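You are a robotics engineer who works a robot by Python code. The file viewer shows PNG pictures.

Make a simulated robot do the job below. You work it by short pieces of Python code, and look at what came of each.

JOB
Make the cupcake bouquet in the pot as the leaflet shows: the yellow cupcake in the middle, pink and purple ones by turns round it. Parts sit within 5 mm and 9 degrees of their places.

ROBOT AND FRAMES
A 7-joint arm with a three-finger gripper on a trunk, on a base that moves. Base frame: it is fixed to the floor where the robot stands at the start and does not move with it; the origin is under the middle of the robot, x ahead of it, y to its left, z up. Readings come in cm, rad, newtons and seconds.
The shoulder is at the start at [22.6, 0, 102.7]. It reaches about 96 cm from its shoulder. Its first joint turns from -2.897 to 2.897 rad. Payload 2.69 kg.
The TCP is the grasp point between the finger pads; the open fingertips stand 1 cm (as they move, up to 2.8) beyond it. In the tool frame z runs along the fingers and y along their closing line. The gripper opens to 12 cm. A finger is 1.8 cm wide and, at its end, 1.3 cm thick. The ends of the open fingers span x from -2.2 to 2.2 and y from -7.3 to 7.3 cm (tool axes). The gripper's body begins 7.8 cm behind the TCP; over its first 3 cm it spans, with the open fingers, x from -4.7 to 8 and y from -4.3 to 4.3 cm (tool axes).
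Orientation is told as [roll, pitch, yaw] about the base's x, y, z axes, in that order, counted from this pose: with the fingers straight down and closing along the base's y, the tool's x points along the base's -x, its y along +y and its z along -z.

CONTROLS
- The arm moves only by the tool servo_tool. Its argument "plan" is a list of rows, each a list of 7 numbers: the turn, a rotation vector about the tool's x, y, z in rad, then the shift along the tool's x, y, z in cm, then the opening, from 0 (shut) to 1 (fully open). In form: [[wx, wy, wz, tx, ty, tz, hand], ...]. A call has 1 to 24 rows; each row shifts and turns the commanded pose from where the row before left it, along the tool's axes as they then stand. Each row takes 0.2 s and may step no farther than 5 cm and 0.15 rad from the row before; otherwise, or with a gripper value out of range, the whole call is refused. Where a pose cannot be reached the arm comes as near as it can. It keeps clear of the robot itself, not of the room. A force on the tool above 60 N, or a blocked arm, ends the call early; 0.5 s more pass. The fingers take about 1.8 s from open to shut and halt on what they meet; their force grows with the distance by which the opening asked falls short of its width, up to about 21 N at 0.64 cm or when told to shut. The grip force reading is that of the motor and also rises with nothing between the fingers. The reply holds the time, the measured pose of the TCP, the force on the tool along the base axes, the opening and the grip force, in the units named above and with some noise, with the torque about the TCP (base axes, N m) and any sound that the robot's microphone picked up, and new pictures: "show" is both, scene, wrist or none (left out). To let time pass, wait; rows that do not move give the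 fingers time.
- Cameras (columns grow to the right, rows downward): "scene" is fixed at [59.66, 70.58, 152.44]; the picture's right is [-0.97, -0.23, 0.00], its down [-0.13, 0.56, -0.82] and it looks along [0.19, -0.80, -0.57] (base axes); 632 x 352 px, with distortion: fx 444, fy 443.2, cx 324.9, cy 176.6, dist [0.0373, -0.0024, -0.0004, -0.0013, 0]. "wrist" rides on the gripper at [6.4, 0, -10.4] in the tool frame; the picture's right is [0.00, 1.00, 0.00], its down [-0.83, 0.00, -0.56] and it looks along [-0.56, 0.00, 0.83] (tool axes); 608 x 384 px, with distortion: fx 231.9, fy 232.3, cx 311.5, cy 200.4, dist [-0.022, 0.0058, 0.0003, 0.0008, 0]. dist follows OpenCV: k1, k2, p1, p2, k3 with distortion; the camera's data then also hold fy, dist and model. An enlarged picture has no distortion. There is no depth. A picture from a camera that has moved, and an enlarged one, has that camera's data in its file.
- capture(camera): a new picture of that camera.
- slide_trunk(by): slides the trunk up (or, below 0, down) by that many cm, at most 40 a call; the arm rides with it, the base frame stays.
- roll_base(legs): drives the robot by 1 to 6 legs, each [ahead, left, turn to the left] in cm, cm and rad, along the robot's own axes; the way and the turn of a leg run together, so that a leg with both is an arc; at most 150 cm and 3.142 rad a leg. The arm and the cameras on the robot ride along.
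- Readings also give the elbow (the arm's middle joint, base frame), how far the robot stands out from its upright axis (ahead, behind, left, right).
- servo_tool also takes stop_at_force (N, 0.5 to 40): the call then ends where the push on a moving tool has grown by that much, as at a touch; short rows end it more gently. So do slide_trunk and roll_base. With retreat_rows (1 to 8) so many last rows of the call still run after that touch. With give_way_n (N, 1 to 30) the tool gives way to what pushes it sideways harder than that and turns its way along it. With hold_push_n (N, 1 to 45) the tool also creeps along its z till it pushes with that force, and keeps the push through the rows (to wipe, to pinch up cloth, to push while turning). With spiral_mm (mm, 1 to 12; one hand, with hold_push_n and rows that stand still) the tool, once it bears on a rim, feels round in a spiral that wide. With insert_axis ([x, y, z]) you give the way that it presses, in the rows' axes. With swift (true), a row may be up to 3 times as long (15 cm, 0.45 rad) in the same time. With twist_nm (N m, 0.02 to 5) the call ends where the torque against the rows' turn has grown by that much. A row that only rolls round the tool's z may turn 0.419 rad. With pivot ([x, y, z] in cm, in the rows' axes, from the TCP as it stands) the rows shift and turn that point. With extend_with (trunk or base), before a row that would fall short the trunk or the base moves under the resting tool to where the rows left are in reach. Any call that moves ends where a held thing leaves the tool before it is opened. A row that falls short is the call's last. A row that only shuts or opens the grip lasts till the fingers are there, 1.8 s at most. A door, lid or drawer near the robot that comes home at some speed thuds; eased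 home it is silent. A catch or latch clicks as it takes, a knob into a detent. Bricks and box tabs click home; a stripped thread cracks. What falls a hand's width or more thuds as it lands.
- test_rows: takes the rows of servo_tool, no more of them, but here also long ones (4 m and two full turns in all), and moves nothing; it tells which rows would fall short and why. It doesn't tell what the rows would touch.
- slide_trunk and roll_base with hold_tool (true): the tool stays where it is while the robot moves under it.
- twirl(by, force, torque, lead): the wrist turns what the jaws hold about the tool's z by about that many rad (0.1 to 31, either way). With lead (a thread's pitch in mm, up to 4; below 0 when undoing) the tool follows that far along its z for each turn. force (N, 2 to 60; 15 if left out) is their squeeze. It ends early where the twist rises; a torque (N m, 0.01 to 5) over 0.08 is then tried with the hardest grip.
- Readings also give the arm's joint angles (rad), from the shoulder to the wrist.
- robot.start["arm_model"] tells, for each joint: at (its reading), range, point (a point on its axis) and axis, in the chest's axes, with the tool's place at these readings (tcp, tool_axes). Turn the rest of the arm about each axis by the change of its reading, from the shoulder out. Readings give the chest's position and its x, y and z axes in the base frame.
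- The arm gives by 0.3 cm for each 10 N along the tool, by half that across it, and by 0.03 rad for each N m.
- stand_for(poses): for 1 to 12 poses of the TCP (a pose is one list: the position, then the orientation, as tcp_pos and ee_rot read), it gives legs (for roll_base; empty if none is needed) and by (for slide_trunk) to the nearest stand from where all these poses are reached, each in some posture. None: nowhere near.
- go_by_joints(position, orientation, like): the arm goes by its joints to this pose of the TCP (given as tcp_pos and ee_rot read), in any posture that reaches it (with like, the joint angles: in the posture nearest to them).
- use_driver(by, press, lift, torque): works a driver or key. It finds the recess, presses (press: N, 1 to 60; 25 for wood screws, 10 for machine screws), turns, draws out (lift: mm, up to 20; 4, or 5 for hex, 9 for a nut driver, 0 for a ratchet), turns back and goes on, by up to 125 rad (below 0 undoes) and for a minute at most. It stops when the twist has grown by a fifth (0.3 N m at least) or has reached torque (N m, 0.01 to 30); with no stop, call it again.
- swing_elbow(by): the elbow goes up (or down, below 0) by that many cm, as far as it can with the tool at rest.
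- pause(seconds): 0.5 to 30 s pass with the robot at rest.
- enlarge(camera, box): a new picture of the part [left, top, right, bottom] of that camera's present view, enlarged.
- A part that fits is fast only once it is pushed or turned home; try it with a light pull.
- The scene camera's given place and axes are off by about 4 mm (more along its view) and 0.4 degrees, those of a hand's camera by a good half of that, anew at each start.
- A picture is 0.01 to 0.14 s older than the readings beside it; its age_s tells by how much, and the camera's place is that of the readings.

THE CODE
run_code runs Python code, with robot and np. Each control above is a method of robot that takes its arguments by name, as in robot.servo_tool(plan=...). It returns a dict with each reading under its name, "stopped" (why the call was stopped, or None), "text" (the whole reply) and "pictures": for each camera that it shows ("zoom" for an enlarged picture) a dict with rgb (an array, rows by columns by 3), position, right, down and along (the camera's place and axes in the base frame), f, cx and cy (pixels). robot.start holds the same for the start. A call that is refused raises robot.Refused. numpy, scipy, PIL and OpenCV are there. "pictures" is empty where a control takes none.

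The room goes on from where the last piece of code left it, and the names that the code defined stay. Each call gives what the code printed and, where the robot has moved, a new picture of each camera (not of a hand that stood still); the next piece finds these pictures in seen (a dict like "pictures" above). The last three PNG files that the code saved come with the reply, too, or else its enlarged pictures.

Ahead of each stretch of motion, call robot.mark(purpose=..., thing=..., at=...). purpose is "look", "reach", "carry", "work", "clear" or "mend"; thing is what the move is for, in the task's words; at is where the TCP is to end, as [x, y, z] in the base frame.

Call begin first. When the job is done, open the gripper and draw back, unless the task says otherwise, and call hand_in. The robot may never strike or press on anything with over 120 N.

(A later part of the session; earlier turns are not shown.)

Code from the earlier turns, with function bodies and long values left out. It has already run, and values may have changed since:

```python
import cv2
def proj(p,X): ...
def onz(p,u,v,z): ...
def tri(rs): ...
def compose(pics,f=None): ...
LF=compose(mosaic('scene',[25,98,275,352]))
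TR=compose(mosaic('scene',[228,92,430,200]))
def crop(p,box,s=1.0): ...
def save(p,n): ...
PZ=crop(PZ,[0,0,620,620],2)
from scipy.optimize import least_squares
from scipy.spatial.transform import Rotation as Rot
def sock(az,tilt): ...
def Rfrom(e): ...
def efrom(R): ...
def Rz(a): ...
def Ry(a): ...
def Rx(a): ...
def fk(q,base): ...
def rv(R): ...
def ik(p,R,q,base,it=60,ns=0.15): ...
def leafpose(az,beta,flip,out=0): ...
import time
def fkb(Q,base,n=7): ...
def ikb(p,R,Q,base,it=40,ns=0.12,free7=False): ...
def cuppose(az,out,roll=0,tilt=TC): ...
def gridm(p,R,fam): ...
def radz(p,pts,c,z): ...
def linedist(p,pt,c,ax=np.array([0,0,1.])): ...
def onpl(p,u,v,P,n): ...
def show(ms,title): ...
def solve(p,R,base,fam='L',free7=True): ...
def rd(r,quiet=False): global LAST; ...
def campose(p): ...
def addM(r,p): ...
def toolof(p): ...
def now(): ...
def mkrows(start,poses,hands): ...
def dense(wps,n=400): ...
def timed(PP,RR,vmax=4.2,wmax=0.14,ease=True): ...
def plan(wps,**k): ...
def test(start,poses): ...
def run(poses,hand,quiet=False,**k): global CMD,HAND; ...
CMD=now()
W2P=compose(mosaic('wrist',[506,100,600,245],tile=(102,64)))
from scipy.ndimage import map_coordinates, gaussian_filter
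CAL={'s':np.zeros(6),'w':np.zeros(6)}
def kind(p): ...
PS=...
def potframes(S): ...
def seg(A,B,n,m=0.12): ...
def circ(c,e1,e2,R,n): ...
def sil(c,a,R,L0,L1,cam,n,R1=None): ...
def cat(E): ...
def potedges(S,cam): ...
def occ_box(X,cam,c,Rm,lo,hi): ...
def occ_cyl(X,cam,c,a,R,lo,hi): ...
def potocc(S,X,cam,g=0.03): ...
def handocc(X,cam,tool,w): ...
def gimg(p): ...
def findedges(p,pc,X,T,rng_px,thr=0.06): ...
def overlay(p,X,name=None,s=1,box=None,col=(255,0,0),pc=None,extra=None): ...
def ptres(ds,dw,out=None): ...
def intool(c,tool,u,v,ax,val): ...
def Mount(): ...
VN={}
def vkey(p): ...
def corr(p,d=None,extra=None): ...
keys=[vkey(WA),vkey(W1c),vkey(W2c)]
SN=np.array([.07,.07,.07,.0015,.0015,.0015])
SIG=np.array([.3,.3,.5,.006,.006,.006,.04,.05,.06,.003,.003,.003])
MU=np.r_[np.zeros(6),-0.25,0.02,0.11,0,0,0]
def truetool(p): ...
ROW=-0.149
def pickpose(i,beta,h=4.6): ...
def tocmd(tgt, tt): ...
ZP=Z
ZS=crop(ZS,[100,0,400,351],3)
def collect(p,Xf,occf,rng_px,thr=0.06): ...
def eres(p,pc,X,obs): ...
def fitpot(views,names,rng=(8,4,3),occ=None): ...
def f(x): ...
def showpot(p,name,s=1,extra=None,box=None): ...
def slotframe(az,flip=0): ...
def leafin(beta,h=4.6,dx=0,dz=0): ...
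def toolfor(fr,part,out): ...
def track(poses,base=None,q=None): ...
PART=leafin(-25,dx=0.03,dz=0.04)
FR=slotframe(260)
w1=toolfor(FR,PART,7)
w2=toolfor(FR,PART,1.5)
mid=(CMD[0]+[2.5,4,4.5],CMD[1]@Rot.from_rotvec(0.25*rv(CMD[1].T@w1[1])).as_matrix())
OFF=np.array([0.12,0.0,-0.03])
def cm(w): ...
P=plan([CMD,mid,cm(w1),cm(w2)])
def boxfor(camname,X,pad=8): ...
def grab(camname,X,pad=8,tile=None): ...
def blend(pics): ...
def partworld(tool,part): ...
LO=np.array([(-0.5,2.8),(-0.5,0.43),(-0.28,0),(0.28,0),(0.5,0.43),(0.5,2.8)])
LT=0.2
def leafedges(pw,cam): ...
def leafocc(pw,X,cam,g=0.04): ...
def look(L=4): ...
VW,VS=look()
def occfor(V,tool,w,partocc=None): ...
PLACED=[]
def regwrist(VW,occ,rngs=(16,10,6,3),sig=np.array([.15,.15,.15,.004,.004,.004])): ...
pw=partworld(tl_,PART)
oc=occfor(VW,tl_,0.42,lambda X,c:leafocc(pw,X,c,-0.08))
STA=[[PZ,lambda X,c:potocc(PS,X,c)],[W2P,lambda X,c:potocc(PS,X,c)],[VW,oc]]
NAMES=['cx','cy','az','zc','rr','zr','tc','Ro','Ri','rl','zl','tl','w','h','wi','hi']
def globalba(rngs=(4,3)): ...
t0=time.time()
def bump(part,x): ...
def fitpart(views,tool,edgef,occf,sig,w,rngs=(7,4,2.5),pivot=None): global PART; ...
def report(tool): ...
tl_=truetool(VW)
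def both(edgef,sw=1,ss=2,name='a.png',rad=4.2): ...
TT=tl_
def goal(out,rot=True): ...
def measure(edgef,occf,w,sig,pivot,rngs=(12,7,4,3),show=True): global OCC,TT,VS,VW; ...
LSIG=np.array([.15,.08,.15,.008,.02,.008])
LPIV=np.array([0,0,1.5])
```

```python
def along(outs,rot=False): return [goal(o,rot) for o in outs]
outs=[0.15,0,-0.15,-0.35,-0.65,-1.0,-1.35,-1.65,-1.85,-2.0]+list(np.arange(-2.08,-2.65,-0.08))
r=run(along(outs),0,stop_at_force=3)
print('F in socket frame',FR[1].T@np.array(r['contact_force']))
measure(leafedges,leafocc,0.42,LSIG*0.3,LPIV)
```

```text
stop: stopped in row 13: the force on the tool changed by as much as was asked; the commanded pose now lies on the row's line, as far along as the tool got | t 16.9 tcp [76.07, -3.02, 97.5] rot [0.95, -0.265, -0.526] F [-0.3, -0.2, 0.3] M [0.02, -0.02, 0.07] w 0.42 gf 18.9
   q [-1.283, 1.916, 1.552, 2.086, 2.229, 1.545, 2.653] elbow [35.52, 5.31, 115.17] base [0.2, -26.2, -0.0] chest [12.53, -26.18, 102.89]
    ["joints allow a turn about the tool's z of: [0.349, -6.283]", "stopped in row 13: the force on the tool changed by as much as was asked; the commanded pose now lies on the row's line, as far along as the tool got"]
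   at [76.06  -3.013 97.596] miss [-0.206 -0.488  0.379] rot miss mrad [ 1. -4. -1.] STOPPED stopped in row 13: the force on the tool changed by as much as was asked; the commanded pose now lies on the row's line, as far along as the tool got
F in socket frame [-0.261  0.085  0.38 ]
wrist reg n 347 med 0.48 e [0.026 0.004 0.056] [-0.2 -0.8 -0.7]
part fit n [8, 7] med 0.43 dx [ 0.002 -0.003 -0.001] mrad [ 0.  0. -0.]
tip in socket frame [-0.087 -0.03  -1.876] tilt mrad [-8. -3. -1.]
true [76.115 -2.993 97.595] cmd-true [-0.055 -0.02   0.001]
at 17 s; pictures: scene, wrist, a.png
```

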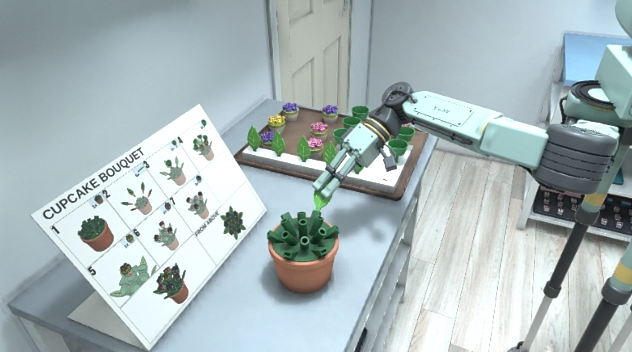

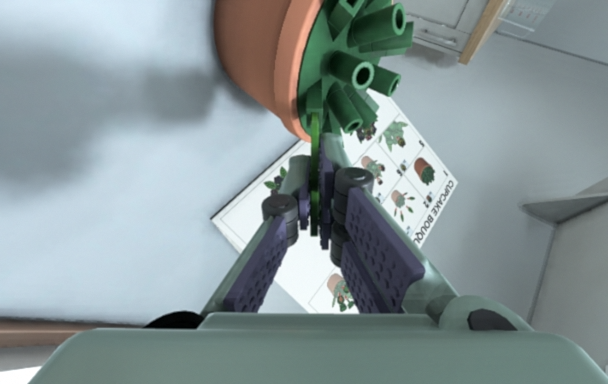

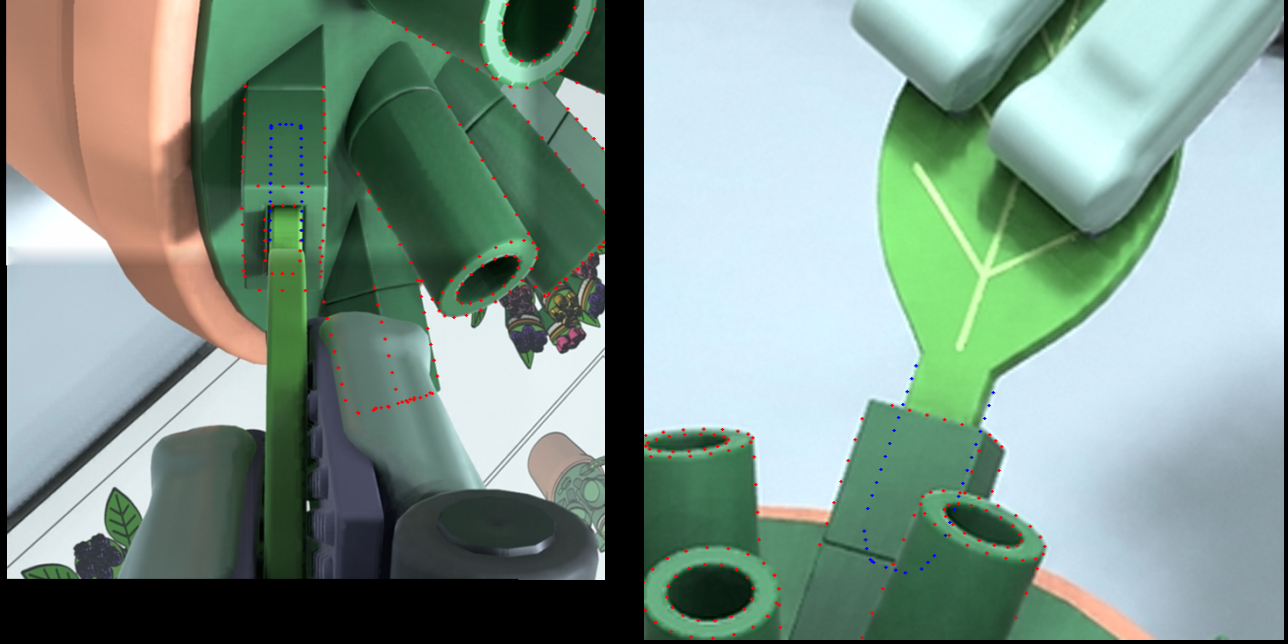

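```python
ax=CMD[1].T@(-FR[1][:,2])
r=rd(robot.servo_tool(plan=[[0,0,0,0,0,0,0]]*5,hold_push_n=4,insert_axis=list(map(float,ax))))
CMD=now()
print('F in socket frame',FR[1].T@np.array(r['contact_force']))
measure(leafedges,leafocc,0.42,LSIG*0.3,LPIV)
def potcheck(V=None):
    V=V or VS;ob=collect(V,lambda c:potedges(PS,c),OCC,4,0.1);pc=corr(V)
    def f(x):
        S=dict(PS);S['cx']+=x[0];S['cy']+=x[1];S['az']+=x[2];return eres(V,pc,potedges(S,pc['position'])[0],ob)
    s=least_squares(f,np.zeros(3),loss='cauchy',f_scale=0.6);print('pot shift',s.x[:2],'deg',np.degrees(s.x[2]).round(2),'n',int(ob[2].sum()));return s.x
potcheck()
```

```text
stop: None | t 18.0 tcp [76.09, -3.0, 97.52] rot [0.948, -0.266, -0.529] F [-1.6, -3.3, 2.5] M [-0.06, 0.05, 0.02] w 0.42 gf 18.6
   q [-1.285, 1.916, 1.552, 2.086, 2.229, 1.541, 2.655] elbow [35.52, 5.31, 115.17] base [0.2, -26.2, -0.0] chest [12.52, -26.21, 102.89]
    ['mean force: [-1.06, -2.9, 1.78]', "joints allow a turn about the tool's z of: [0.349, -6.283]"]
F in socket frame [-1.009 -0.186  4.318]
wrist reg n 347 med 0.47 e [0.033 0.012 0.061] [-0.  -0.8 -0.6]
part fit n [8, 7] med 0.33 dx [-0.001 -0.008  0.001] mrad [ 0. -0. -0.]
tip in socket frame [-0.053 -0.02  -1.883] tilt mrad [-10.  -5.  -1.]
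true [76.139 -2.972 97.613] cmd-true [-0.063 -0.02  -0.005]
pot shift [-0.003 -0.006] deg 0.02 n 609
at 18 s; pictures: scene, wrist, a.png
```

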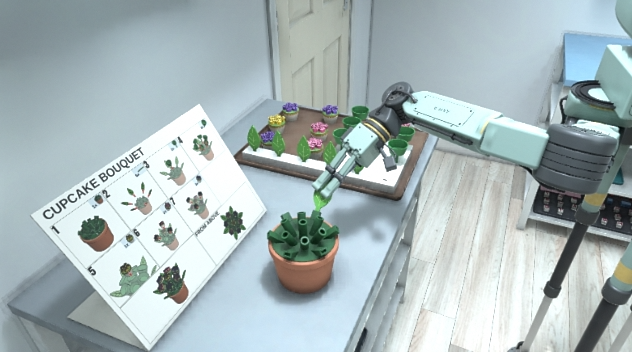

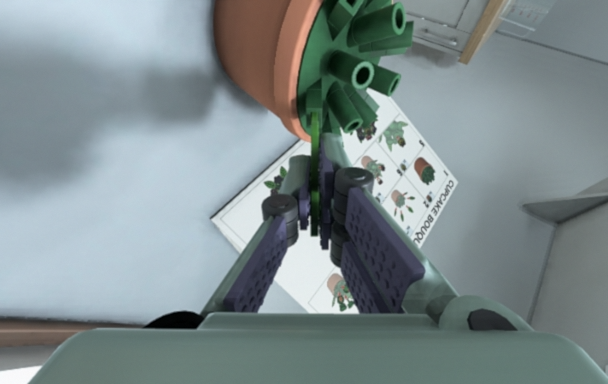

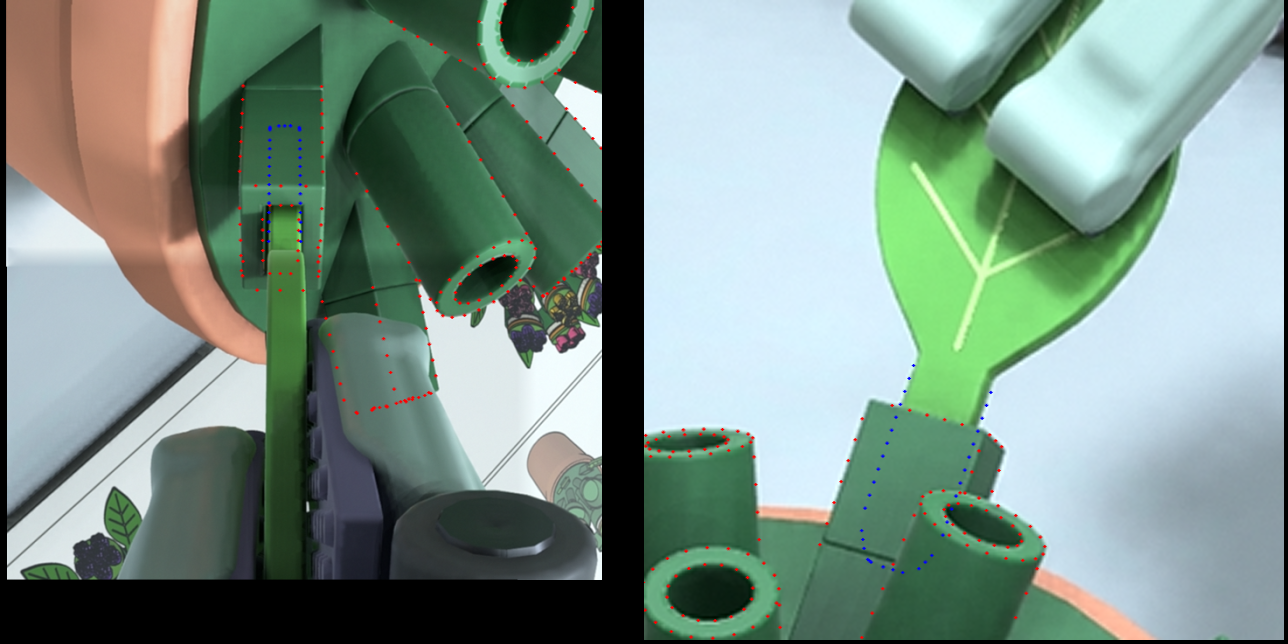

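```python
HOME_L=-1.88
BL=np.array([(0,.28),(.43,.5),(2.85,.5),(4.2,1.45),(5.7,1.92),(7.3,1.6),(8.9,.95),(10.45,.05)])
def leafpts(pw):
    s=np.linspace(0,10.45,30);hw=np.interp(s,*BL.T)
    L=np.array([[k*h,v,ss] for ss,h in zip(s,hw) for k in(-1,-.5,0,.5,1) for v in(-.2,.2)]);return pw[0]+L@pw[1].T
def revolve(c,a,prof,n=36):
    e1=np.cross(a,[1,0.1,0]);e1/=np.linalg.norm(e1);e2=np.cross(a,e1)
    return np.vstack([circ(c+a*z,e1,e2,R,n)[0] for z,R in prof])
ZV=np.array([0,0,1.])
def cuppts(c,a): # c = rim centre
    return revolve(c,a,[(0,2.83),(-.6,2.65),(-1.2,2.48),(-1.8,2.3),(-2.5,2.09)],48)
def cakepts(c,a): # c = centre of frosting top
    return revolve(c,a,[(1.3,0.01),(1.3,1.3),(1.3,2.6),(.6,2.65),(0,2.72),(-.5,2.7),(-1,2.5),(-2,2.3),(-3.8,1.9)],40)
OBS={}
Cp=np.array([PS['cx'],PS['cy'],0]);rs,ls=potframes(PS)
OBS['pot']=np.vstack([revolve(Cp,ZV,[(z,7.0) for z in(83,85,87,89,90,91.5)]+[(91.6,6),(91.6,5)],60)]+[revolve(c,a,[(-z,.85) for z in(0,1,2,3)],12) for c,t,a,n in rs]+[np.array([c+.83*i*t+.52*j*n-z*a for i in(-1,0,1) for j in(-1,1) for z in(0,1,2)]) for c,t,a,n in ls])
PX={};import io,contextlib
with contextlib.redirect_stdout(io.StringIO()): ptres(CAL['s'],CAL['w'],PX)
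FZ=np.mean([PX[k][2] for k in('At','Bt','Dt','E1','E2')]);print('foam z',FZ,PX['L1'],PX['L6'],PX['Ab'])
LEAF=[np.r_[PX['L%d'%(i+1)][:2],FZ] for i in range(6)]
eR=np.array([np.cos(ROW),np.sin(ROW),0]);nR=np.array([-eR[1],eR[0],0])
for i in range(1,6): OBS['leaf%d'%i]=leafpts((LEAF[i]-[0,0,2.35],np.stack([eR,nR,ZV],1)))
cT=corr(TR)
CUP=[onz(cT,*p,FZ+5.8) for p in [(1024,315),(853,281),(689,249),(1066,234),(903,204),(745,174),(796,107)]]
for i,c in enumerate(CUP): OBS['cup%d'%i]=cuppts(c,ZV)
CAKE={k:onz(cT,*p,86.2) for k,p in dict(Y=(292,184),K1=(523,327),K2=(549,229),K3=(1043,212),U1=(248,290),U2=(616,121),U3=(376,106)).items()}
for k,c in CAKE.items(): OBS[k]=cakepts(c,ZV)
print(np.array(CUP));print(CAKE)
cL=corr(LF);bl=onz(cL,745,1530,81.7);br=onz(cL,1448,686,81.7);eL=(br-bl)/np.linalg.norm(br-bl);vL=15.2*np.array([-eL[1],eL[0],0])+[0,0,26.2]
OBS['leaflet']=np.array([bl+(br-bl)*i+vL*j for i in np.linspace(0,1,30) for j in np.linspace(0,1,22)])
OBS['foam']=np.array([PX['At']+eR*i-nR*j for i in np.arange(0,45.1,1) for j in np.arange(0,22.1,1) if j<4.2 or i<21.2])
eT=np.array([np.cos(-0.163),np.sin(-0.163),0]);nT=np.array([-eT[1],eT[0],0])
OBS['table']=np.array([np.array([62.2,0,82.])+eT*i+nT*j for i in np.arange(0,62,2) for j in np.arange(-63,42,2)])
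def tipz(w): return float(np.interp(w,[0,2,4,6,8,10,12],[2.75,2.8,2.75,2.55,2.2,1.7,1.0]))
def handboxes(w):
    t=tipz(w);h=w/2;o=max(4.3,h+2.2)
    return [([-2.2,h,t-1.5],[2.2,h+1.3,t]),([-2.2,h,t-5],[2.2,h+1.6,t-1.5]),([-2.3,h+.3,t-6.6],[2.3,h+2.2,t-4.8]),
      ([-.9,-h-1.3,t-1.5],[.9,-h,t]),([-.9,-h-1.6,t-5],[.9,-h,t-1.5]),([-1.05,-h-2.2,t-6.6],[1.05,-h-.3,t-4.8]),
      ([-2.2,h+.5,-7.8],[2.2,o,t-6.6]),([-1,-o,-7.8],[1,-h-.5,t-6.6]),([-4.7,-4.3,-17],[3.6,4.3,-7.8]),([-6.5,-3,-15],[-4,3,-10]),([3,-2.3,-14.5],[9.5,2.3,-9])]
def boxd(L,lo,hi): 
    d=np.maximum(np.array(lo)-L,L-np.array(hi));return np.linalg.norm(np.maximum(d,0),axis=1)+np.minimum(d.max(1),0)
def segd(X,A,B):
    t=np.clip((X-A)@(B-A)/((B-A)@(B-A)),0,1);return np.linalg.norm(X-A-t[:,None]*(B-A),axis=1)
from scipy.spatial import cKDTree
def clear(poses,hands,held=None,skip=(),base=None,q=None,sub=2,arm=True):
    hands=list(hands) if np.ndim(hands) else [hands]*len(poses)
    names=[k for k in OBS if k not in skip];X=np.vstack([OBS[k] for k in names]);lab=np.concatenate([[k]*len(OBS[k]) for k in names]);tree=cKDTree(X)
    best={'hand':{},'part':{},'arm':{}}
    def note(kd,d,l,i):
        for k in set(l[d<6]):
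            m=d[l==k].min()
            if m<best[kd].get(k,(9,))[0]:best[kd][k]=(round(float(m),2),i)
    for i,((p,R),h) in enumerate(zip(poses,hands)):
        for s in ([1] if i==0 else np.arange(1,sub+1)/sub):
            p0,R0_=poses[max(i-1,0)];pp=p0+(p-p0)*s;RR=R0_@Rot.from_rotvec(s*rv(R0_.T@R)).as_matrix()
            idx=np.array(tree.query_ball_point(pp-RR[:,2]*6,20),int)
            if len(idx):
                L=(X[idx]-pp)@RR;note('hand',np.min([boxd(L,*b) for b in handboxes(h*12)],0),lab[idx],i)
            if held is not None:
                d,j=tree.query(pp+held@RR.T);note('part',d,lab[j],i)
    if arm:
        tr=track(poses,base,q);b=base or [*LAST['robot x, y, heading']]
        for i,row in enumerate(tr):
            t,R,Pj,A=fk(row[:7],b)
            note('arm',np.min([segd(X,Pj[1],Pj[3])-8,segd(X,Pj[3],Pj[5])-7,segd(X,Pj[5],Pj[6])-7],0),lab,i)
        print('  ik err',tr[:,7].max().round(2),'margin',tr[:,8].min().round(2),'q end',tr[-1,:7].round(2),'elbow zmin',tr[:,11].min().round(0))
    print('  clear',{k:dict(sorted(v.items(),key=lambda z:z[1])[:4]) for k,v in best.items()}.__repr__().replace('np.str_',''))
def placedleaf(az):
    fr=slotframe(az);pw=(fr[0]+fr[1][:,2]*HOME_L,fr[1]);OBS['L@%d'%az]=leafpts(pw);PLACED.append(lambda X,c,pw=pw:leafocc(pw,X,c,-0.1))
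def back(w,d): return (w[0]-w[1][:,2]*d,w[1])
def shift(w,v): return (w[0]+np.array(v,float),w[1])
def between(a,b,s,pos=None,dz=0):
    return ((a[0]+(b[0]-a[0])*s+[0,0,dz]) if pos is None else np.array(pos,float),a[1]@Rot.from_rotvec(s*rv(a[1].T@b[1])).as_matrix())
placedleaf(260)
pk=pickpose(1,-15)
o1=shift(CMD,FR[1][:,2]*7.5);pre=back(pk,7.5)
P=plan([CMD,shift(CMD,FR[1][:,2]*3),o1,between(o1,pre,0.5,dz=1.5),pre]);print(len(P),test(CMD,P));clear(P,0.2)
for b in(10,15,20):
    g=toolfor(slotframe(200,1),leafin(-b),HOME_L);print(b,solve(*g,[0.2,-26.2,0])[:2])
```

```text
foam z 84.65377106001863 [ 66.022 -26.024  92.739] [104.551 -31.825  92.699] [ 63.436 -23.329  82.309]
[[ 64.123 -34.902  90.454]
 [ 72.068 -36.15   90.454]
 [ 79.991 -37.339  90.454]
 [ 62.932 -42.84   90.454]
 [ 70.831 -44.013  90.454]
 [ 78.799 -45.288  90.454]
 [ 77.583 -53.084  90.454]]
{'Y': array([102.921, -46.733,  86.2  ]), 'K1': array([ 87.614, -35.536,  86.2  ]), 'K2': array([ 88.715, -45.138,  86.2  ]), 'K3': array([ 64.517, -52.683,  86.2  ]), 'U1': array([101.549, -35.834,  86.2  ]), 'U2': array([ 88.068, -57.664,  86.2  ]), 'U3': array([101.297, -56.406,  86.2  ])}
11 every row is in reach
  ik err 0.0 margin 0.19 q end [-1.    1.74  1.21  1.95  1.47  1.67  2.3 ] elbow zmin 110.0
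  clear {'hand': {('L@260'): (0.76, 1), ('leaf1'): (2.99, 10), ('pot'): (4.27, 0)}, 'part': {}, 'arm': {}}
10 (array([-1.733,  1.589,  1.301,  2.281,  2.212,  1.358,  0.555]), np.float64(0.28487413725764643))
15 (array([-1.69 ,  1.645,  1.335,  2.286,  2.257,  1.431,  0.465]), np.float64(0.27945654250756347))
20 (array([-1.64 ,  1.699,  1.372,  2.284,  2.291,  1.509,  0.384]), np.float64(0.28205875793026713))
at 18 s; pictures: scene, wrist
```

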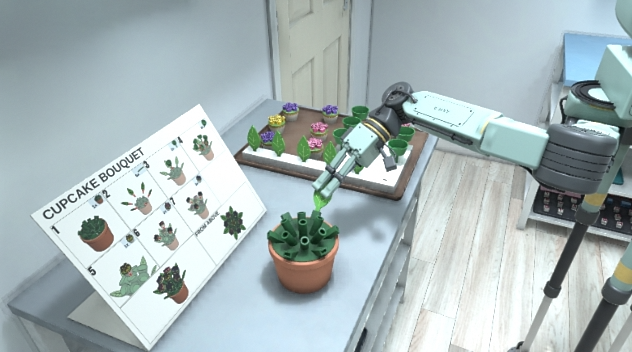

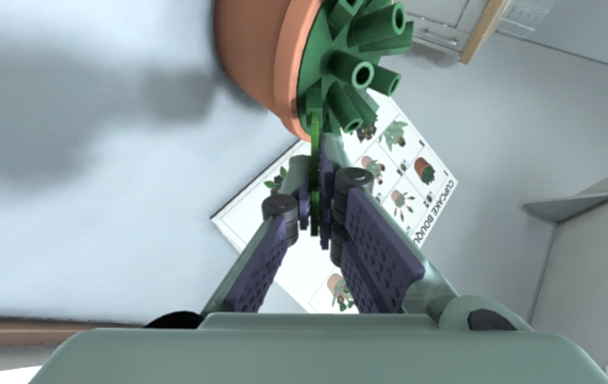

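```python
c=corr(ZS);s1=onz(c,423,811,FZ);c=corr(ZP);s1w=onz(c,356,339,FZ);cA=onz(c,576,130,FZ)
print('slot1',s1,'wrist near end',s1w,'corner',cA,PX['At'],'offsets',(s1-PX['At'])@nR,(s1w-cA)@nR,(s1-PX['At'])@eR,(LEAF[0]-PX['At'])@nR)
print([((L-PX['At'])@np.stack([eR,nR],1)).round(2) for L in LEAF+[PX['E1'],PX['E2'],PX['Dt'],PX['Bt']]])
LEAFT=[l.copy() for l in LEAF]
LEAF=[l+nR*0.24 for l in LEAF]
OFF=np.array([0.0,-0.03,0.0])
robot.mark(purpose='clear',thing='first leaf',at=list(map(float,o1[0])))
pk=pickpose(1,-20);pre=cm(back(pk,7))
r=run([CMD],0.22,quiet=True)
P=plan([CMD,shift(CMD,FR[1][:,2]*3),o1,between(o1,pre,0.5,dz=1.5),pre]);clear(P,0.22)
r=run(P[:3],0.22,quiet=True)
robot.mark(purpose='reach',thing='second leaf',at=list(map(float,pk[0])))
r=run(P[3:],0.22)
def leaflook(i):
    global ZL
    ZL=grab('wrist',[LEAF[i]+eR*a+nR*b+ZV*z for a in(-2,2) for b in(-2,2.5) for z in(0,8.2)])
    t=truetool(ZL);print('slot in tool',t[1].T@(LEAF[i]-t[0]))
    X=[LEAF[i]+eR*a+nR*b for a in(-.6,0,.6) for b in(-.28,.28)]+[PX['At']+eR*a for a in np.arange(0,45,.5)]
    overlay(ZL,np.array(X),'a.png',box=[0,0,ZL['rgb'].shape[1],ZL['rgb'].shape[0]],extra=np.array([LEAFT[i]+ZV*8.1]))
leaflook(1)
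```

```text
slot1 [ 66.085 -25.681  84.654] wrist near end [ 65.487 -25.688  84.654] corner [ 63.428 -23.354  84.654] [ 63.424 -23.289  84.617] offsets -1.9704214951884158 -2.002735344728902 2.98647024381312 -2.3195917350879136
[array([ 2.98, -2.32]), array([10.77, -2.33]), array([18.56, -2.34]), array([26.34, -2.37]), array([34.11, -2.34]), array([41.94, -2.34]), array([44.88,  0.07]), array([44.92, -4.  ]), array([20.94, -4.03]), array([ -0.05, -21.94])]
   at [76.072 -3.018 97.609] miss [-0.005 -0.026  0.001] rot miss mrad [1. 1. 1.] 
  ik err 0.0 margin 0.19 q end [-1.05  1.7   1.19  2.05  1.54  1.62  2.27] elbow zmin 109.0
  clear {'hand': {('L@260'): (0.88, 1), ('leaf1'): (2.59, 10), ('pot'): (4.29, 0), ('cup1'): (5.79, 10)}, 'part': {}, 'arm': {}}
   at [ 75.122  -9.13  102.009] miss [ 0.147  0.113 -0.194] rot miss mrad [6. 6. 0.] 
stop: None | t 22.2 tcp [71.01, -26.43, 97.07] rot [-0.001, -0.345, -0.144] F [0.6, 0.2, -0.5] M [0.0, 0.02, -0.01] w 2.6 gf 0.1
   q [-1.049, 1.693, 1.192, 2.035, 1.55, 1.628, 2.279] elbow [43.28, 2.77, 108.35] base [0.2, -26.2, -0.0] chest [12.52, -26.32, 102.76]
    ["joints allow a turn about the tool's z of: [0.698, -5.236]"]
   at [ 71.062 -26.451  97.196] miss [ 0.168  0.104 -0.045] rot miss mrad [-1.  5.  5.] 
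slot in tool [ 1.646 -0.091 12.735]
at 22 s; pictures: scene, wrist, a.png
```

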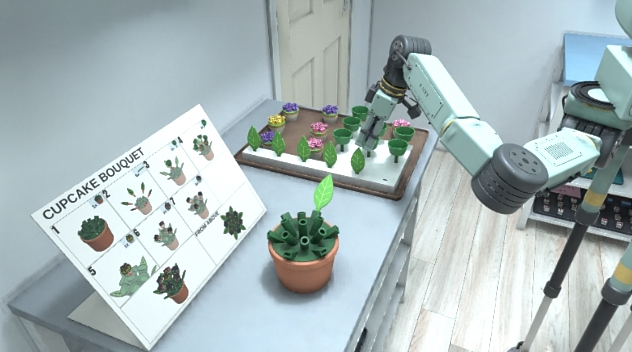

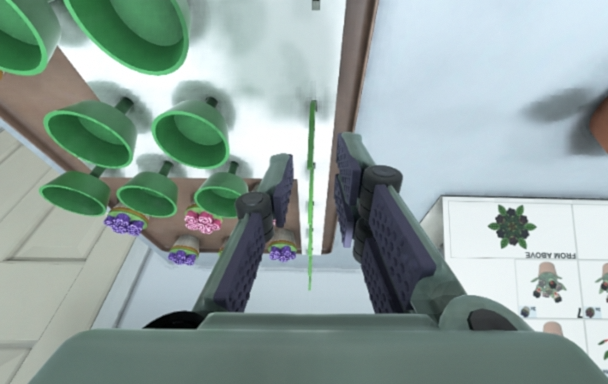

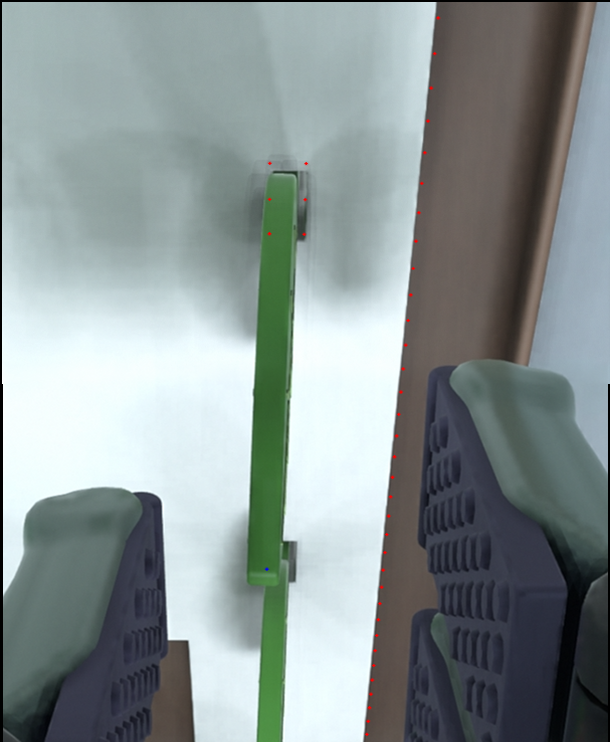

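```python
def takeleaf(i,beta,dy=0.04,dx=0.0):
    global PART,OFF
    t=truetool(ZL);pk=pickpose(i,beta);pk=shift(pk,nR*(dy+0.09)+eR*dx);OFF=CMD[0]-t[0];print('OFF',OFF)
    g=cm(pk);P=plan([CMD,g],vmax=2.2);n=len(P)
    r=run(P+[g,g,g],list(np.linspace(HAND,0.14,n))+[0,0,0])
    assert 0.3<r['grip_width']<0.55 and not r['stopped']
    PART=leafin(beta,dx=0.03,dz=-0.1);PART=(PART[0]+[0,-0.09,0],PART[1])
def leafroute(az,flip,vias=(),out=1.2,lift=3.6,far=6):
    global FR
    FR=slotframe(az,flip);w1=cm(toolfor(FR,PART,far));w2=cm(toolfor(FR,PART,out));u=shift(CMD,[0,0,lift])
    P0=[shift(CMD,[0,0,z]) for z in(0.5,1.5,2.6)]
    wp=[P0[-1],shift(CMD,[0,0,lift+0.8])]+[v(u,w1) for v in vias]+[w1,w2]
    P=P0+plan(wp)
    print(len(P),test(CMD,P+[cm(toolfor(FR,PART,HOME_L))]));clear(P[3:],0.035,held=leafpts(PART));return P
takeleaf(1,-20,dx=0.1);OBS.pop('leaf1')
P=leafroute(200,1,[lambda a,b:between(a,b,0.35,pos=a[0]*.7+b[0]*.3+[-1,0,4])])
print(np.array([np.r_[p,p+R@PART[0]] for p,R in P]).round(1))
```

```text
OFF [-0.168 -0.104  0.045]
stop: None | t 24.7 tcp [73.5, -26.73, 90.49] rot [-0.004, -0.342, -0.143] F [0.4, 0.0, 0.3] M [-0.01, 0.01, 0.01] w 0.4 gf 18.9
   q [-1.026, 1.618, 1.333, 2.025, 1.681, 1.539, 2.286] elbow [44.08, 2.58, 105.28] base [0.2, -26.2, -0.0] chest [12.52, -26.32, 102.76]
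    ['mean force: [-0.04, -0.06, 0.14]', "joints allow a turn about the tool's z of: [0.698, -5.411]"]
   at [ 73.447 -26.848  90.589] miss [ 0.235  0.022 -0.119] rot miss mrad [-2.  9.  4.] 
23 every row is in reach
  ik err 0.0 margin 0.09 q end [-1.66  1.62  1.26  2.35  2.27  1.62  0.45] elbow zmin 106.0
  clear {'hand': {('leaf2'): (4.71, 0), ('cup1'): (5.2, 0)}, 'part': {('pot'): (1.4, 19), ('foam'): (1.84, 0), ('leaf2'): (4.96, 0), ('L@260'): (5.9, 15)}, 'arm': {}}
[[ 73.2 -26.9  91.2  73.6 -27.   82.9]
 [ 73.2 -26.9  92.2  73.6 -27.   83.9]
 [ 73.2 -26.9  93.3  73.6 -27.   85. ]
 [ 73.2 -26.9  94.7  73.6 -27.   86.5]
 [ 72.8 -26.1  97.3  73.4 -26.4  89. ]
 [ 71.8 -24.4  98.8  73.  -25.   90.6]
 [ 71.  -22.8  99.6  72.6 -23.5  91.5]
 [ 70.2 -21.2 100.1  72.3 -22.1  92.1]
 [ 69.5 -19.8 100.4  72.1 -20.7  92.6]
 [ 68.9 -18.6 100.7  72.  -19.5  93.1]
 [ 68.3 -17.4 100.9  72.  -18.2  93.5]
 [ 67.8 -16.2 101.1  71.9 -16.8  93.9]
 [ 67.2 -14.8 101.3  71.7 -15.3  94.3]
 [ 66.5 -13.4 101.4  71.5 -13.6  94.8]
 [ 65.9 -11.9 101.6  71.1 -11.7  95.2]
 [ 65.2 -10.3 101.7  70.7  -9.7  95.6]
 [ 64.5  -8.5 101.9  70.2  -7.6  96. ]
 [ 63.7  -6.6 102.   69.6  -5.2  96.4]
 [ 62.9  -4.4 102.2  69.   -2.6  96.8]
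 [ 62.2  -1.7 102.3  68.2   0.6  97.2]
 [ 62.    1.9 102.1  68.1   4.6  97.1]
 [ 64.2   2.6 100.3  70.2   5.3  95.3]
 [ 65.2   2.9  99.4  71.3   5.6  94.4]]
at 25 s; pictures: scene, wrist
```

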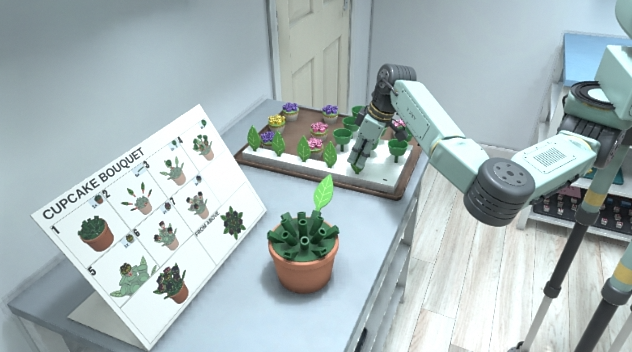

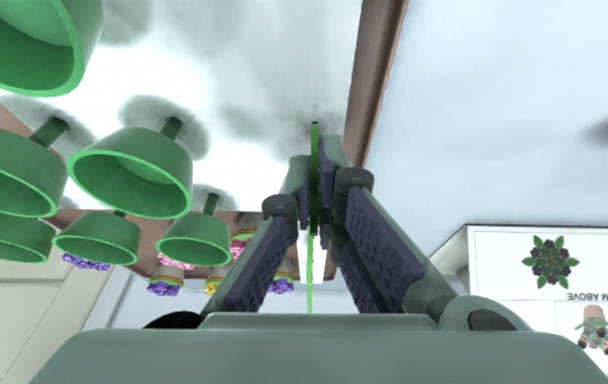

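```python
def sync():
    global CMD,OFF
    CMD=truetool(robot.capture(camera='wrist')['pictures']['wrist']);OFF=np.zeros(3)
sync()
P=leafroute(200,1,[lambda a,b:between(a,b,0.35,pos=a[0]*.7+b[0]*.3+[-1,0,4])],out=1.0)
robot.mark(purpose='carry',thing='second leaf to its slot in the pot',at=list(map(float,P[-1][0])))
r=run(P,0)
measure(leafedges,leafocc,0.42,LSIG,LPIV,rngs=(18,10,6,3))
```

```text
23 every row is in reach
  ik err 0.0 margin 0.1 q end [-1.66  1.62  1.27  2.34  2.28  1.62  0.45] elbow zmin 105.0
  clear {'hand': {('leaf2'): (4.47, 0), ('cup1'): (5.21, 0), ('pot'): (5.98, 19)}, 'part': {('pot'): (1.05, 19), ('foam'): (1.72, 0), ('leaf2'): (4.73, 0), ('L@260'): (5.72, 15)}, 'arm': {}}
stop: None | t 29.7 tcp [65.31, 3.22, 99.09] rot [-0.939, -0.212, 2.2] F [0.0, -0.7, -0.2] M [-0.04, -0.03, -0.01] w 0.4 gf 19.1
   q [-1.655, 1.571, 1.255, 2.339, 2.302, 1.639, 0.49] elbow [22.82, 9.75, 104.08] base [0.2, -26.2, -0.0] chest [12.65, -26.25, 102.82]
    ["joints allow a turn about the tool's z of: [1.396, -4.014]"]
   at [65.376  3.291 99.266] miss [-0.178  0.277  0.009] rot miss mrad [ 1.  1. -0.] 
wrist reg n 302 med 1.08 e [-0.322  0.415  0.39 ] [27.8 17.5 10.5]
part fit n [33, 35] med 0.67 dx [-0.108 -0.02  -0.269] mrad [-3. 14.  4.]
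tip in socket frame [0.363 0.093 1.197] tilt mrad [23. 41.  4.]
true [65.427  3.678 99.257] cmd-true [ 0.127 -0.664  0.001]
at 30 s; pictures: scene, wrist, a.png
```

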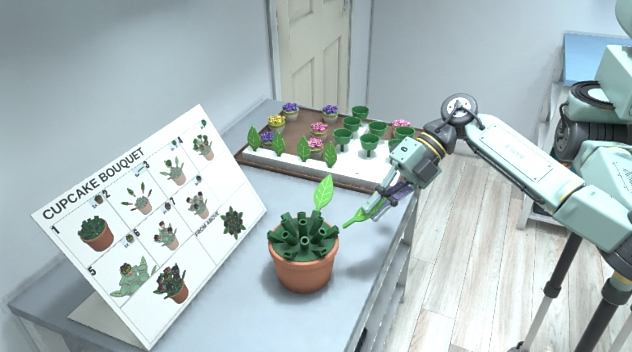

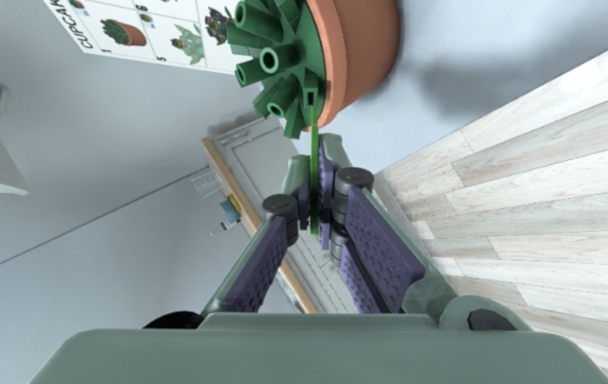

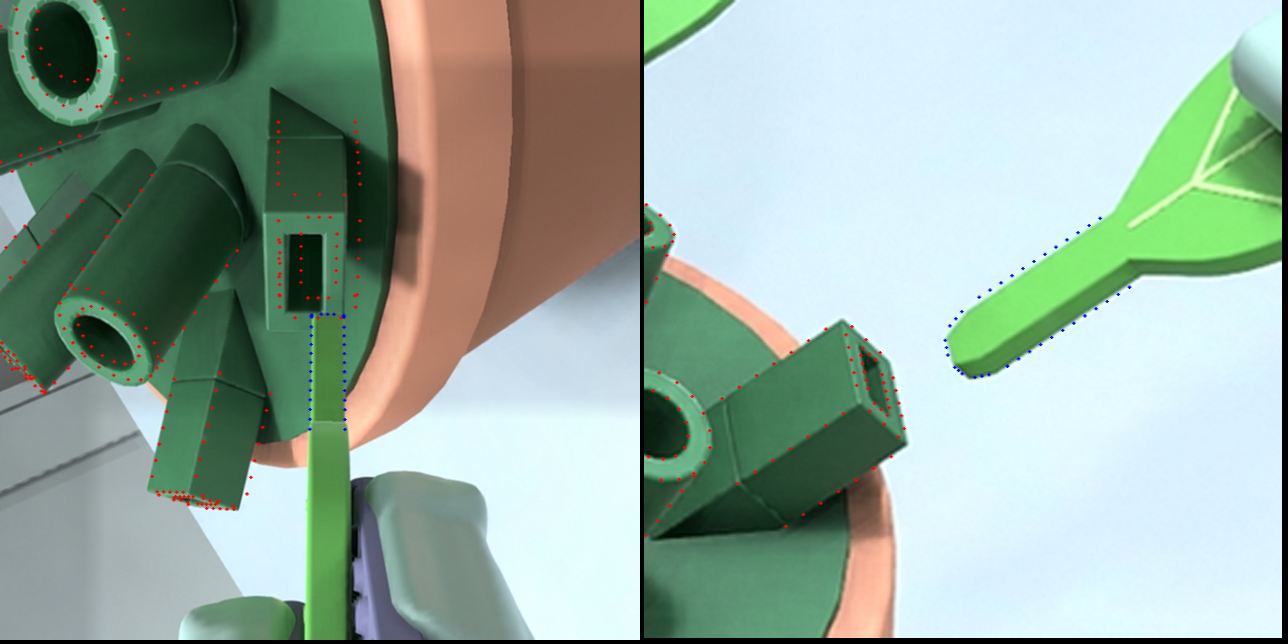

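```python
def coarse(V,X,T,ok,rad=50):
    pc=corr(V);X=X[ok];T=T[ok];uv=proj(pc,X);tv=proj(pc,X+0.01*T)-uv;tv/=np.linalg.norm(tv,axis=1)[:,None]+1e-12;nv=np.c_[-tv[:,1],tv[:,0]]
    g=gaussian_filter(gimg(V),(1.2,1.2,0));gy,gx=np.gradient(g,axis=(0,1));h,w=g.shape[:2]
    k=(uv[:,0]>0)&(uv[:,0]<w)&(uv[:,1]>0)&(uv[:,1]<h);uv=uv[k];nv=nv[k]
    gx=np.pad(gx,((rad+2,rad+2),(rad+2,rad+2),(0,0)));gy=np.pad(gy,((rad+2,rad+2),(rad+2,rad+2),(0,0)))
    sc=np.zeros((2*rad+1,2*rad+1))
    for (u,v),n in zip(np.round(uv).astype(int),nv):
        a=gx[v+2:v+3+2*rad,u+2:u+3+2*rad];b=gy[v+2:v+3+2*rad,u+2:u+3+2*rad]
        if a.shape[:2]!=sc.shape: continue
        sc+=np.clip(np.linalg.norm(a*n[0]+b*n[1],axis=2)-np.linalg.norm(-a*n[1]+b*n[0],axis=2),-0.1,0.25)
    j,i=np.unravel_index(sc.argmax(),sc.shape);return np.array([i-rad,j-rad]),np.median((X-pc['position'])@pc['along']),sc.max()/len(uv)
def regwrist(VW,occ,rngs=(8,5,3),sig=np.array([.2,.2,.2,.004,.004,.004]),model=None):
    model=model or (lambda c:potedges(PS,c))
    k=vkey(VW);VN[k]=np.zeros(6);c=corr(VW)['position'];X,T=model(c)
    sh,dep,q=coarse(VW,X,T,~occ(X,c));VN[k][:2]=-sh*dep/VW['f']
    for rg in rngs:
        ob=collect(VW,model,occ,rg,0.1)
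        def f(x):
            pc=corr(VW,extra=x);r=eres(VW,pc,model(pc['position'])[0],ob);fs=max(0.8,rg/5)
            return np.r_[np.sign(r)*np.sqrt(np.log1p((r/fs)**2))*fs,x/sig]
        s=least_squares(f,VN[k],x_scale=sig);VN[k]=s.x
    print('wrist reg shift',sh,'q',round(q,3),'n',int(ob[2].sum()),'med',np.median(np.abs(s.fun)).round(2),'e',s.x[:3],(s.x[3:]*1e3).round(1))
    return ob
def measure(edgef,occf,w,sig,pivot,rngs=(8,5,3),show=True,prng=(9,5,2.5)):
    global VW,VS,TT,OCC
    VW,VS=look();VN.pop(vkey(VW),None);TT=truetool(VW)
    def mkocc():
        pw=partworld(TT,PART);return occfor(VW,TT,w,lambda X,c:occf(pw,X,c,-0.08))
    regwrist(VW,mkocc(),rngs);TT=truetool(VW);OCC=mkocc()
    fitpart([VW,VS],TT,edgef,occf,sig,w,rngs=prng,pivot=pivot);report(TT)
    if show: both(edgef)
    print('true',TT[0],'cmd-true',CMD[0]-TT[0])
LO=np.array([(-0.47,2.7),(-0.47,0.43),(-0.26,0),(0.26,0),(0.47,0.43),(0.47,2.7)]);LT=0.19
PART=leafin(-20,dx=0.03,dz=-0.1);PART=(PART[0]+[0,-0.09,0],PART[1])
measure(leafedges,leafocc,0.42,LSIG,LPIV)
```

```text
wrist reg shift [-16  15] q 0.199 n 457 med 0.4 e [ 0.217 -0.155 -0.046] [1.2 0.7 1.2]
part fit n [33, 36] med 0.39 dx [-0.089 -0.018 -0.12 ] mrad [-4.  8. -2.]
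tip in socket frame [0.164 0.282 1.097] tilt mrad [5. 9. 2.]
true [65.375  3.143 99.021] cmd-true [ 0.18  -0.129  0.236]
at 30 s; pictures: a.png
```

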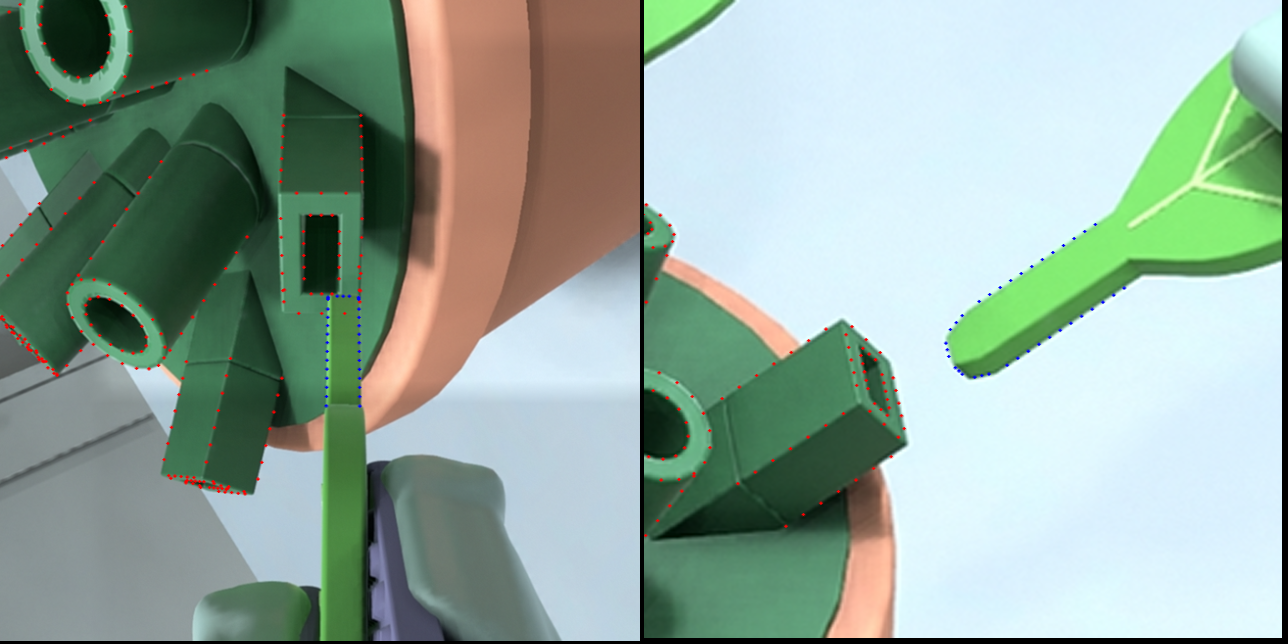

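```python
STA.append([VW,OCC]);MU[6]=-0.17;SIG[6]=0.05
globalba((3,))
TT=truetool(VW)
fitpart([VW,VS],TT,leafedges,leafocc,LSIG,0.42,pivot=LPIV);report(TT);print(PART[0])
FR=slotframe(200,1);report(TT)
robot.mark(purpose='work',thing='push the second leaf into its slot',at=list(map(float,toolfor(FR,PART,HOME_L)[0])))
r=run(plan([CMD,goal(0.25)],vmax=0.6),0)
measure(leafedges,leafocc,0.42,LSIG*0.5,LPIV)
```

```text
scene [ 0.216  0.065 -0.236] [-2.642 -2.919 -1.278] wrist [-0.161 -0.015  0.114] [-1.634 -4.26  -1.29 ]
[[-0.06   0.001 -0.043 -0.559 -0.979  1.056]
 [-0.055 -0.035 -0.02  -0.712 -0.511  0.507]
 [ 0.038  0.079 -0.036  1.134  1.101 -2.04 ]
 [ 0.031 -0.058  0.073 -0.95  -1.236 -0.591]
 [ 0.064 -0.056  0.03   0.684  0.568  0.747]]
{'cx': 78.623, 'cy': 8.4, 'az': 110.203, 'zc': 96.494, 'rr': 4.123, 'zr': 95.466, 'tc': 28.034, 'Ro': 0.842, 'Ri': 0.527, 'rl': 6.764, 'zl': 94.008, 'tl': 52.112, 'w': 0.834, 'h': 0.522, 'wi': 0.545, 'hi': 0.233} 225.82795622121094
part fit n [33, 36] med 0.23 dx [ 0.069  0.109 -0.054] mrad [-3. -5.  5.]
tip in socket frame [0.244 0.265 1.162] tilt mrad [10.  3. -2.]
[2.407 0.056 7.75 ]
tip in socket frame [0.152 0.317 1.103] tilt mrad [10.  3. -2.]
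stop: None | t 30.8 tcp [66.24, 3.22, 98.74] rot [-0.952, -0.208, 2.208] F [-0.3, 0.6, 0.5] M [-0.01, 0.03, 0.01] w 0.4 gf 19.1
   q [-1.635, 1.569, 1.274, 2.323, 2.332, 1.632, 0.475] elbow [23.46, 9.63, 103.82] base [0.2, -26.2, -0.0] chest [12.65, -26.25, 102.82]
    ["joints allow a turn about the tool's z of: [1.396, -4.014]"]
   at [66.236  3.339 98.858] miss [-0.15   0.209 -0.063] rot miss mrad [-1. -2. -2.] 
wrist reg shift [2 2] q 0.228 n 466 med 0.42 e [-0.017 -0.087 -0.002] [-1.8  0.4 -2.4]
part fit n [33, 34] med 0.33 dx [ 0.001 -0.005 -0.002] mrad [0. 2. 0.]
tip in socket frame [-0.119 -0.074  0.223] tilt mrad [-5.  3.  3.]
true [66.297  3.319 98.838] cmd-true [ 0.089 -0.189  0.084]
at 31 s; pictures: scene, wrist, a.png
```

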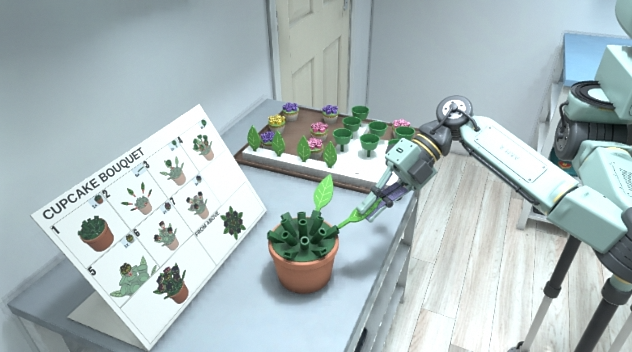

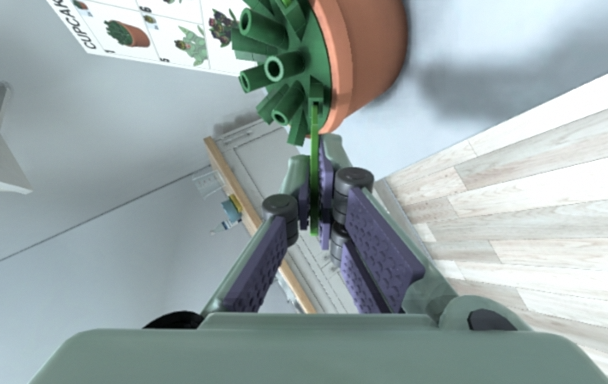

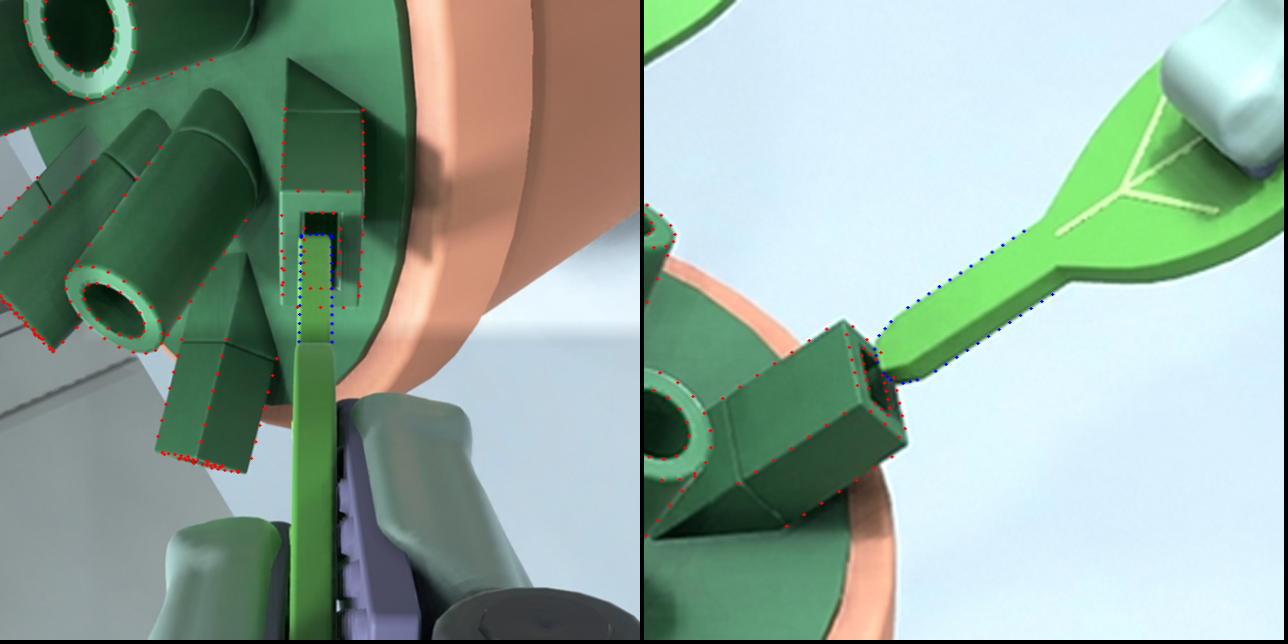

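```python
def pushleaf():
    outs=[0.18,0.12,0.0,-0.14,-0.35,-0.65,-1.0,-1.35,-1.6,-1.78,-1.88,-1.96,-2.04,-2.1]
    r=run(along(outs),0,stop_at_force=3.5)
    print('F in socket frame',FR[1].T@np.array(r['contact_force']))
    measure(leafedges,leafocc,0.42,LSIG*0.2,LPIV);potcheck()
pushleaf()
```

```text
stop: stopped in row 14: the force on the tool changed by as much as was asked; the commanded pose now lies on the row's line, as far along as the tool got | t 34.2 tcp [67.83, 4.01, 97.64] rot [-0.948, -0.208, 2.205] F [-0.5, 0.4, -1.0] M [-0.08, 0.09, 0.0] w 0.4 gf 18.8
   q [-1.611, 1.559, 1.318, 2.278, 2.37, 1.599, 0.478] elbow [24.8, 10.13, 103.48] base [0.2, -26.2, -0.0] chest [12.66, -26.25, 102.82]
    ["joints allow a turn about the tool's z of: [1.396, -4.014]", "stopped in row 14: the force on the tool changed by as much as was asked; the commanded pose now lies on the row's line, as far along as the tool got"]
   at [67.925  4.043 97.473] miss [-0.098  0.183  0.036] rot miss mrad [-3.  0. -1.] STOPPED stopped in row 14: the force on the tool changed by as much as was asked; the commanded pose now lies on the row's line, as far along as the tool got
F in socket frame [ 0.548  0.993 -0.353]
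wrist reg shift [ 3 -1] q 0.229 n 410 med 0.44 e [-0.015  0.022 -0.032] [-0.1 -0.4 -0.1]
part fit n [6, 6] med 0.54 dx [-0.014  0.003  0.005] mrad [-0. -1.  0.]
tip in socket frame [-0.003 -0.069 -1.981] tilt mrad [-0.  3.  2.]
true [67.912  4.026 97.511] cmd-true [ 0.013  0.017 -0.038]
pot shift [-0.002 -0.011] deg -0.0 n 587
at 34 s; pictures: scene, wrist, a.png
```

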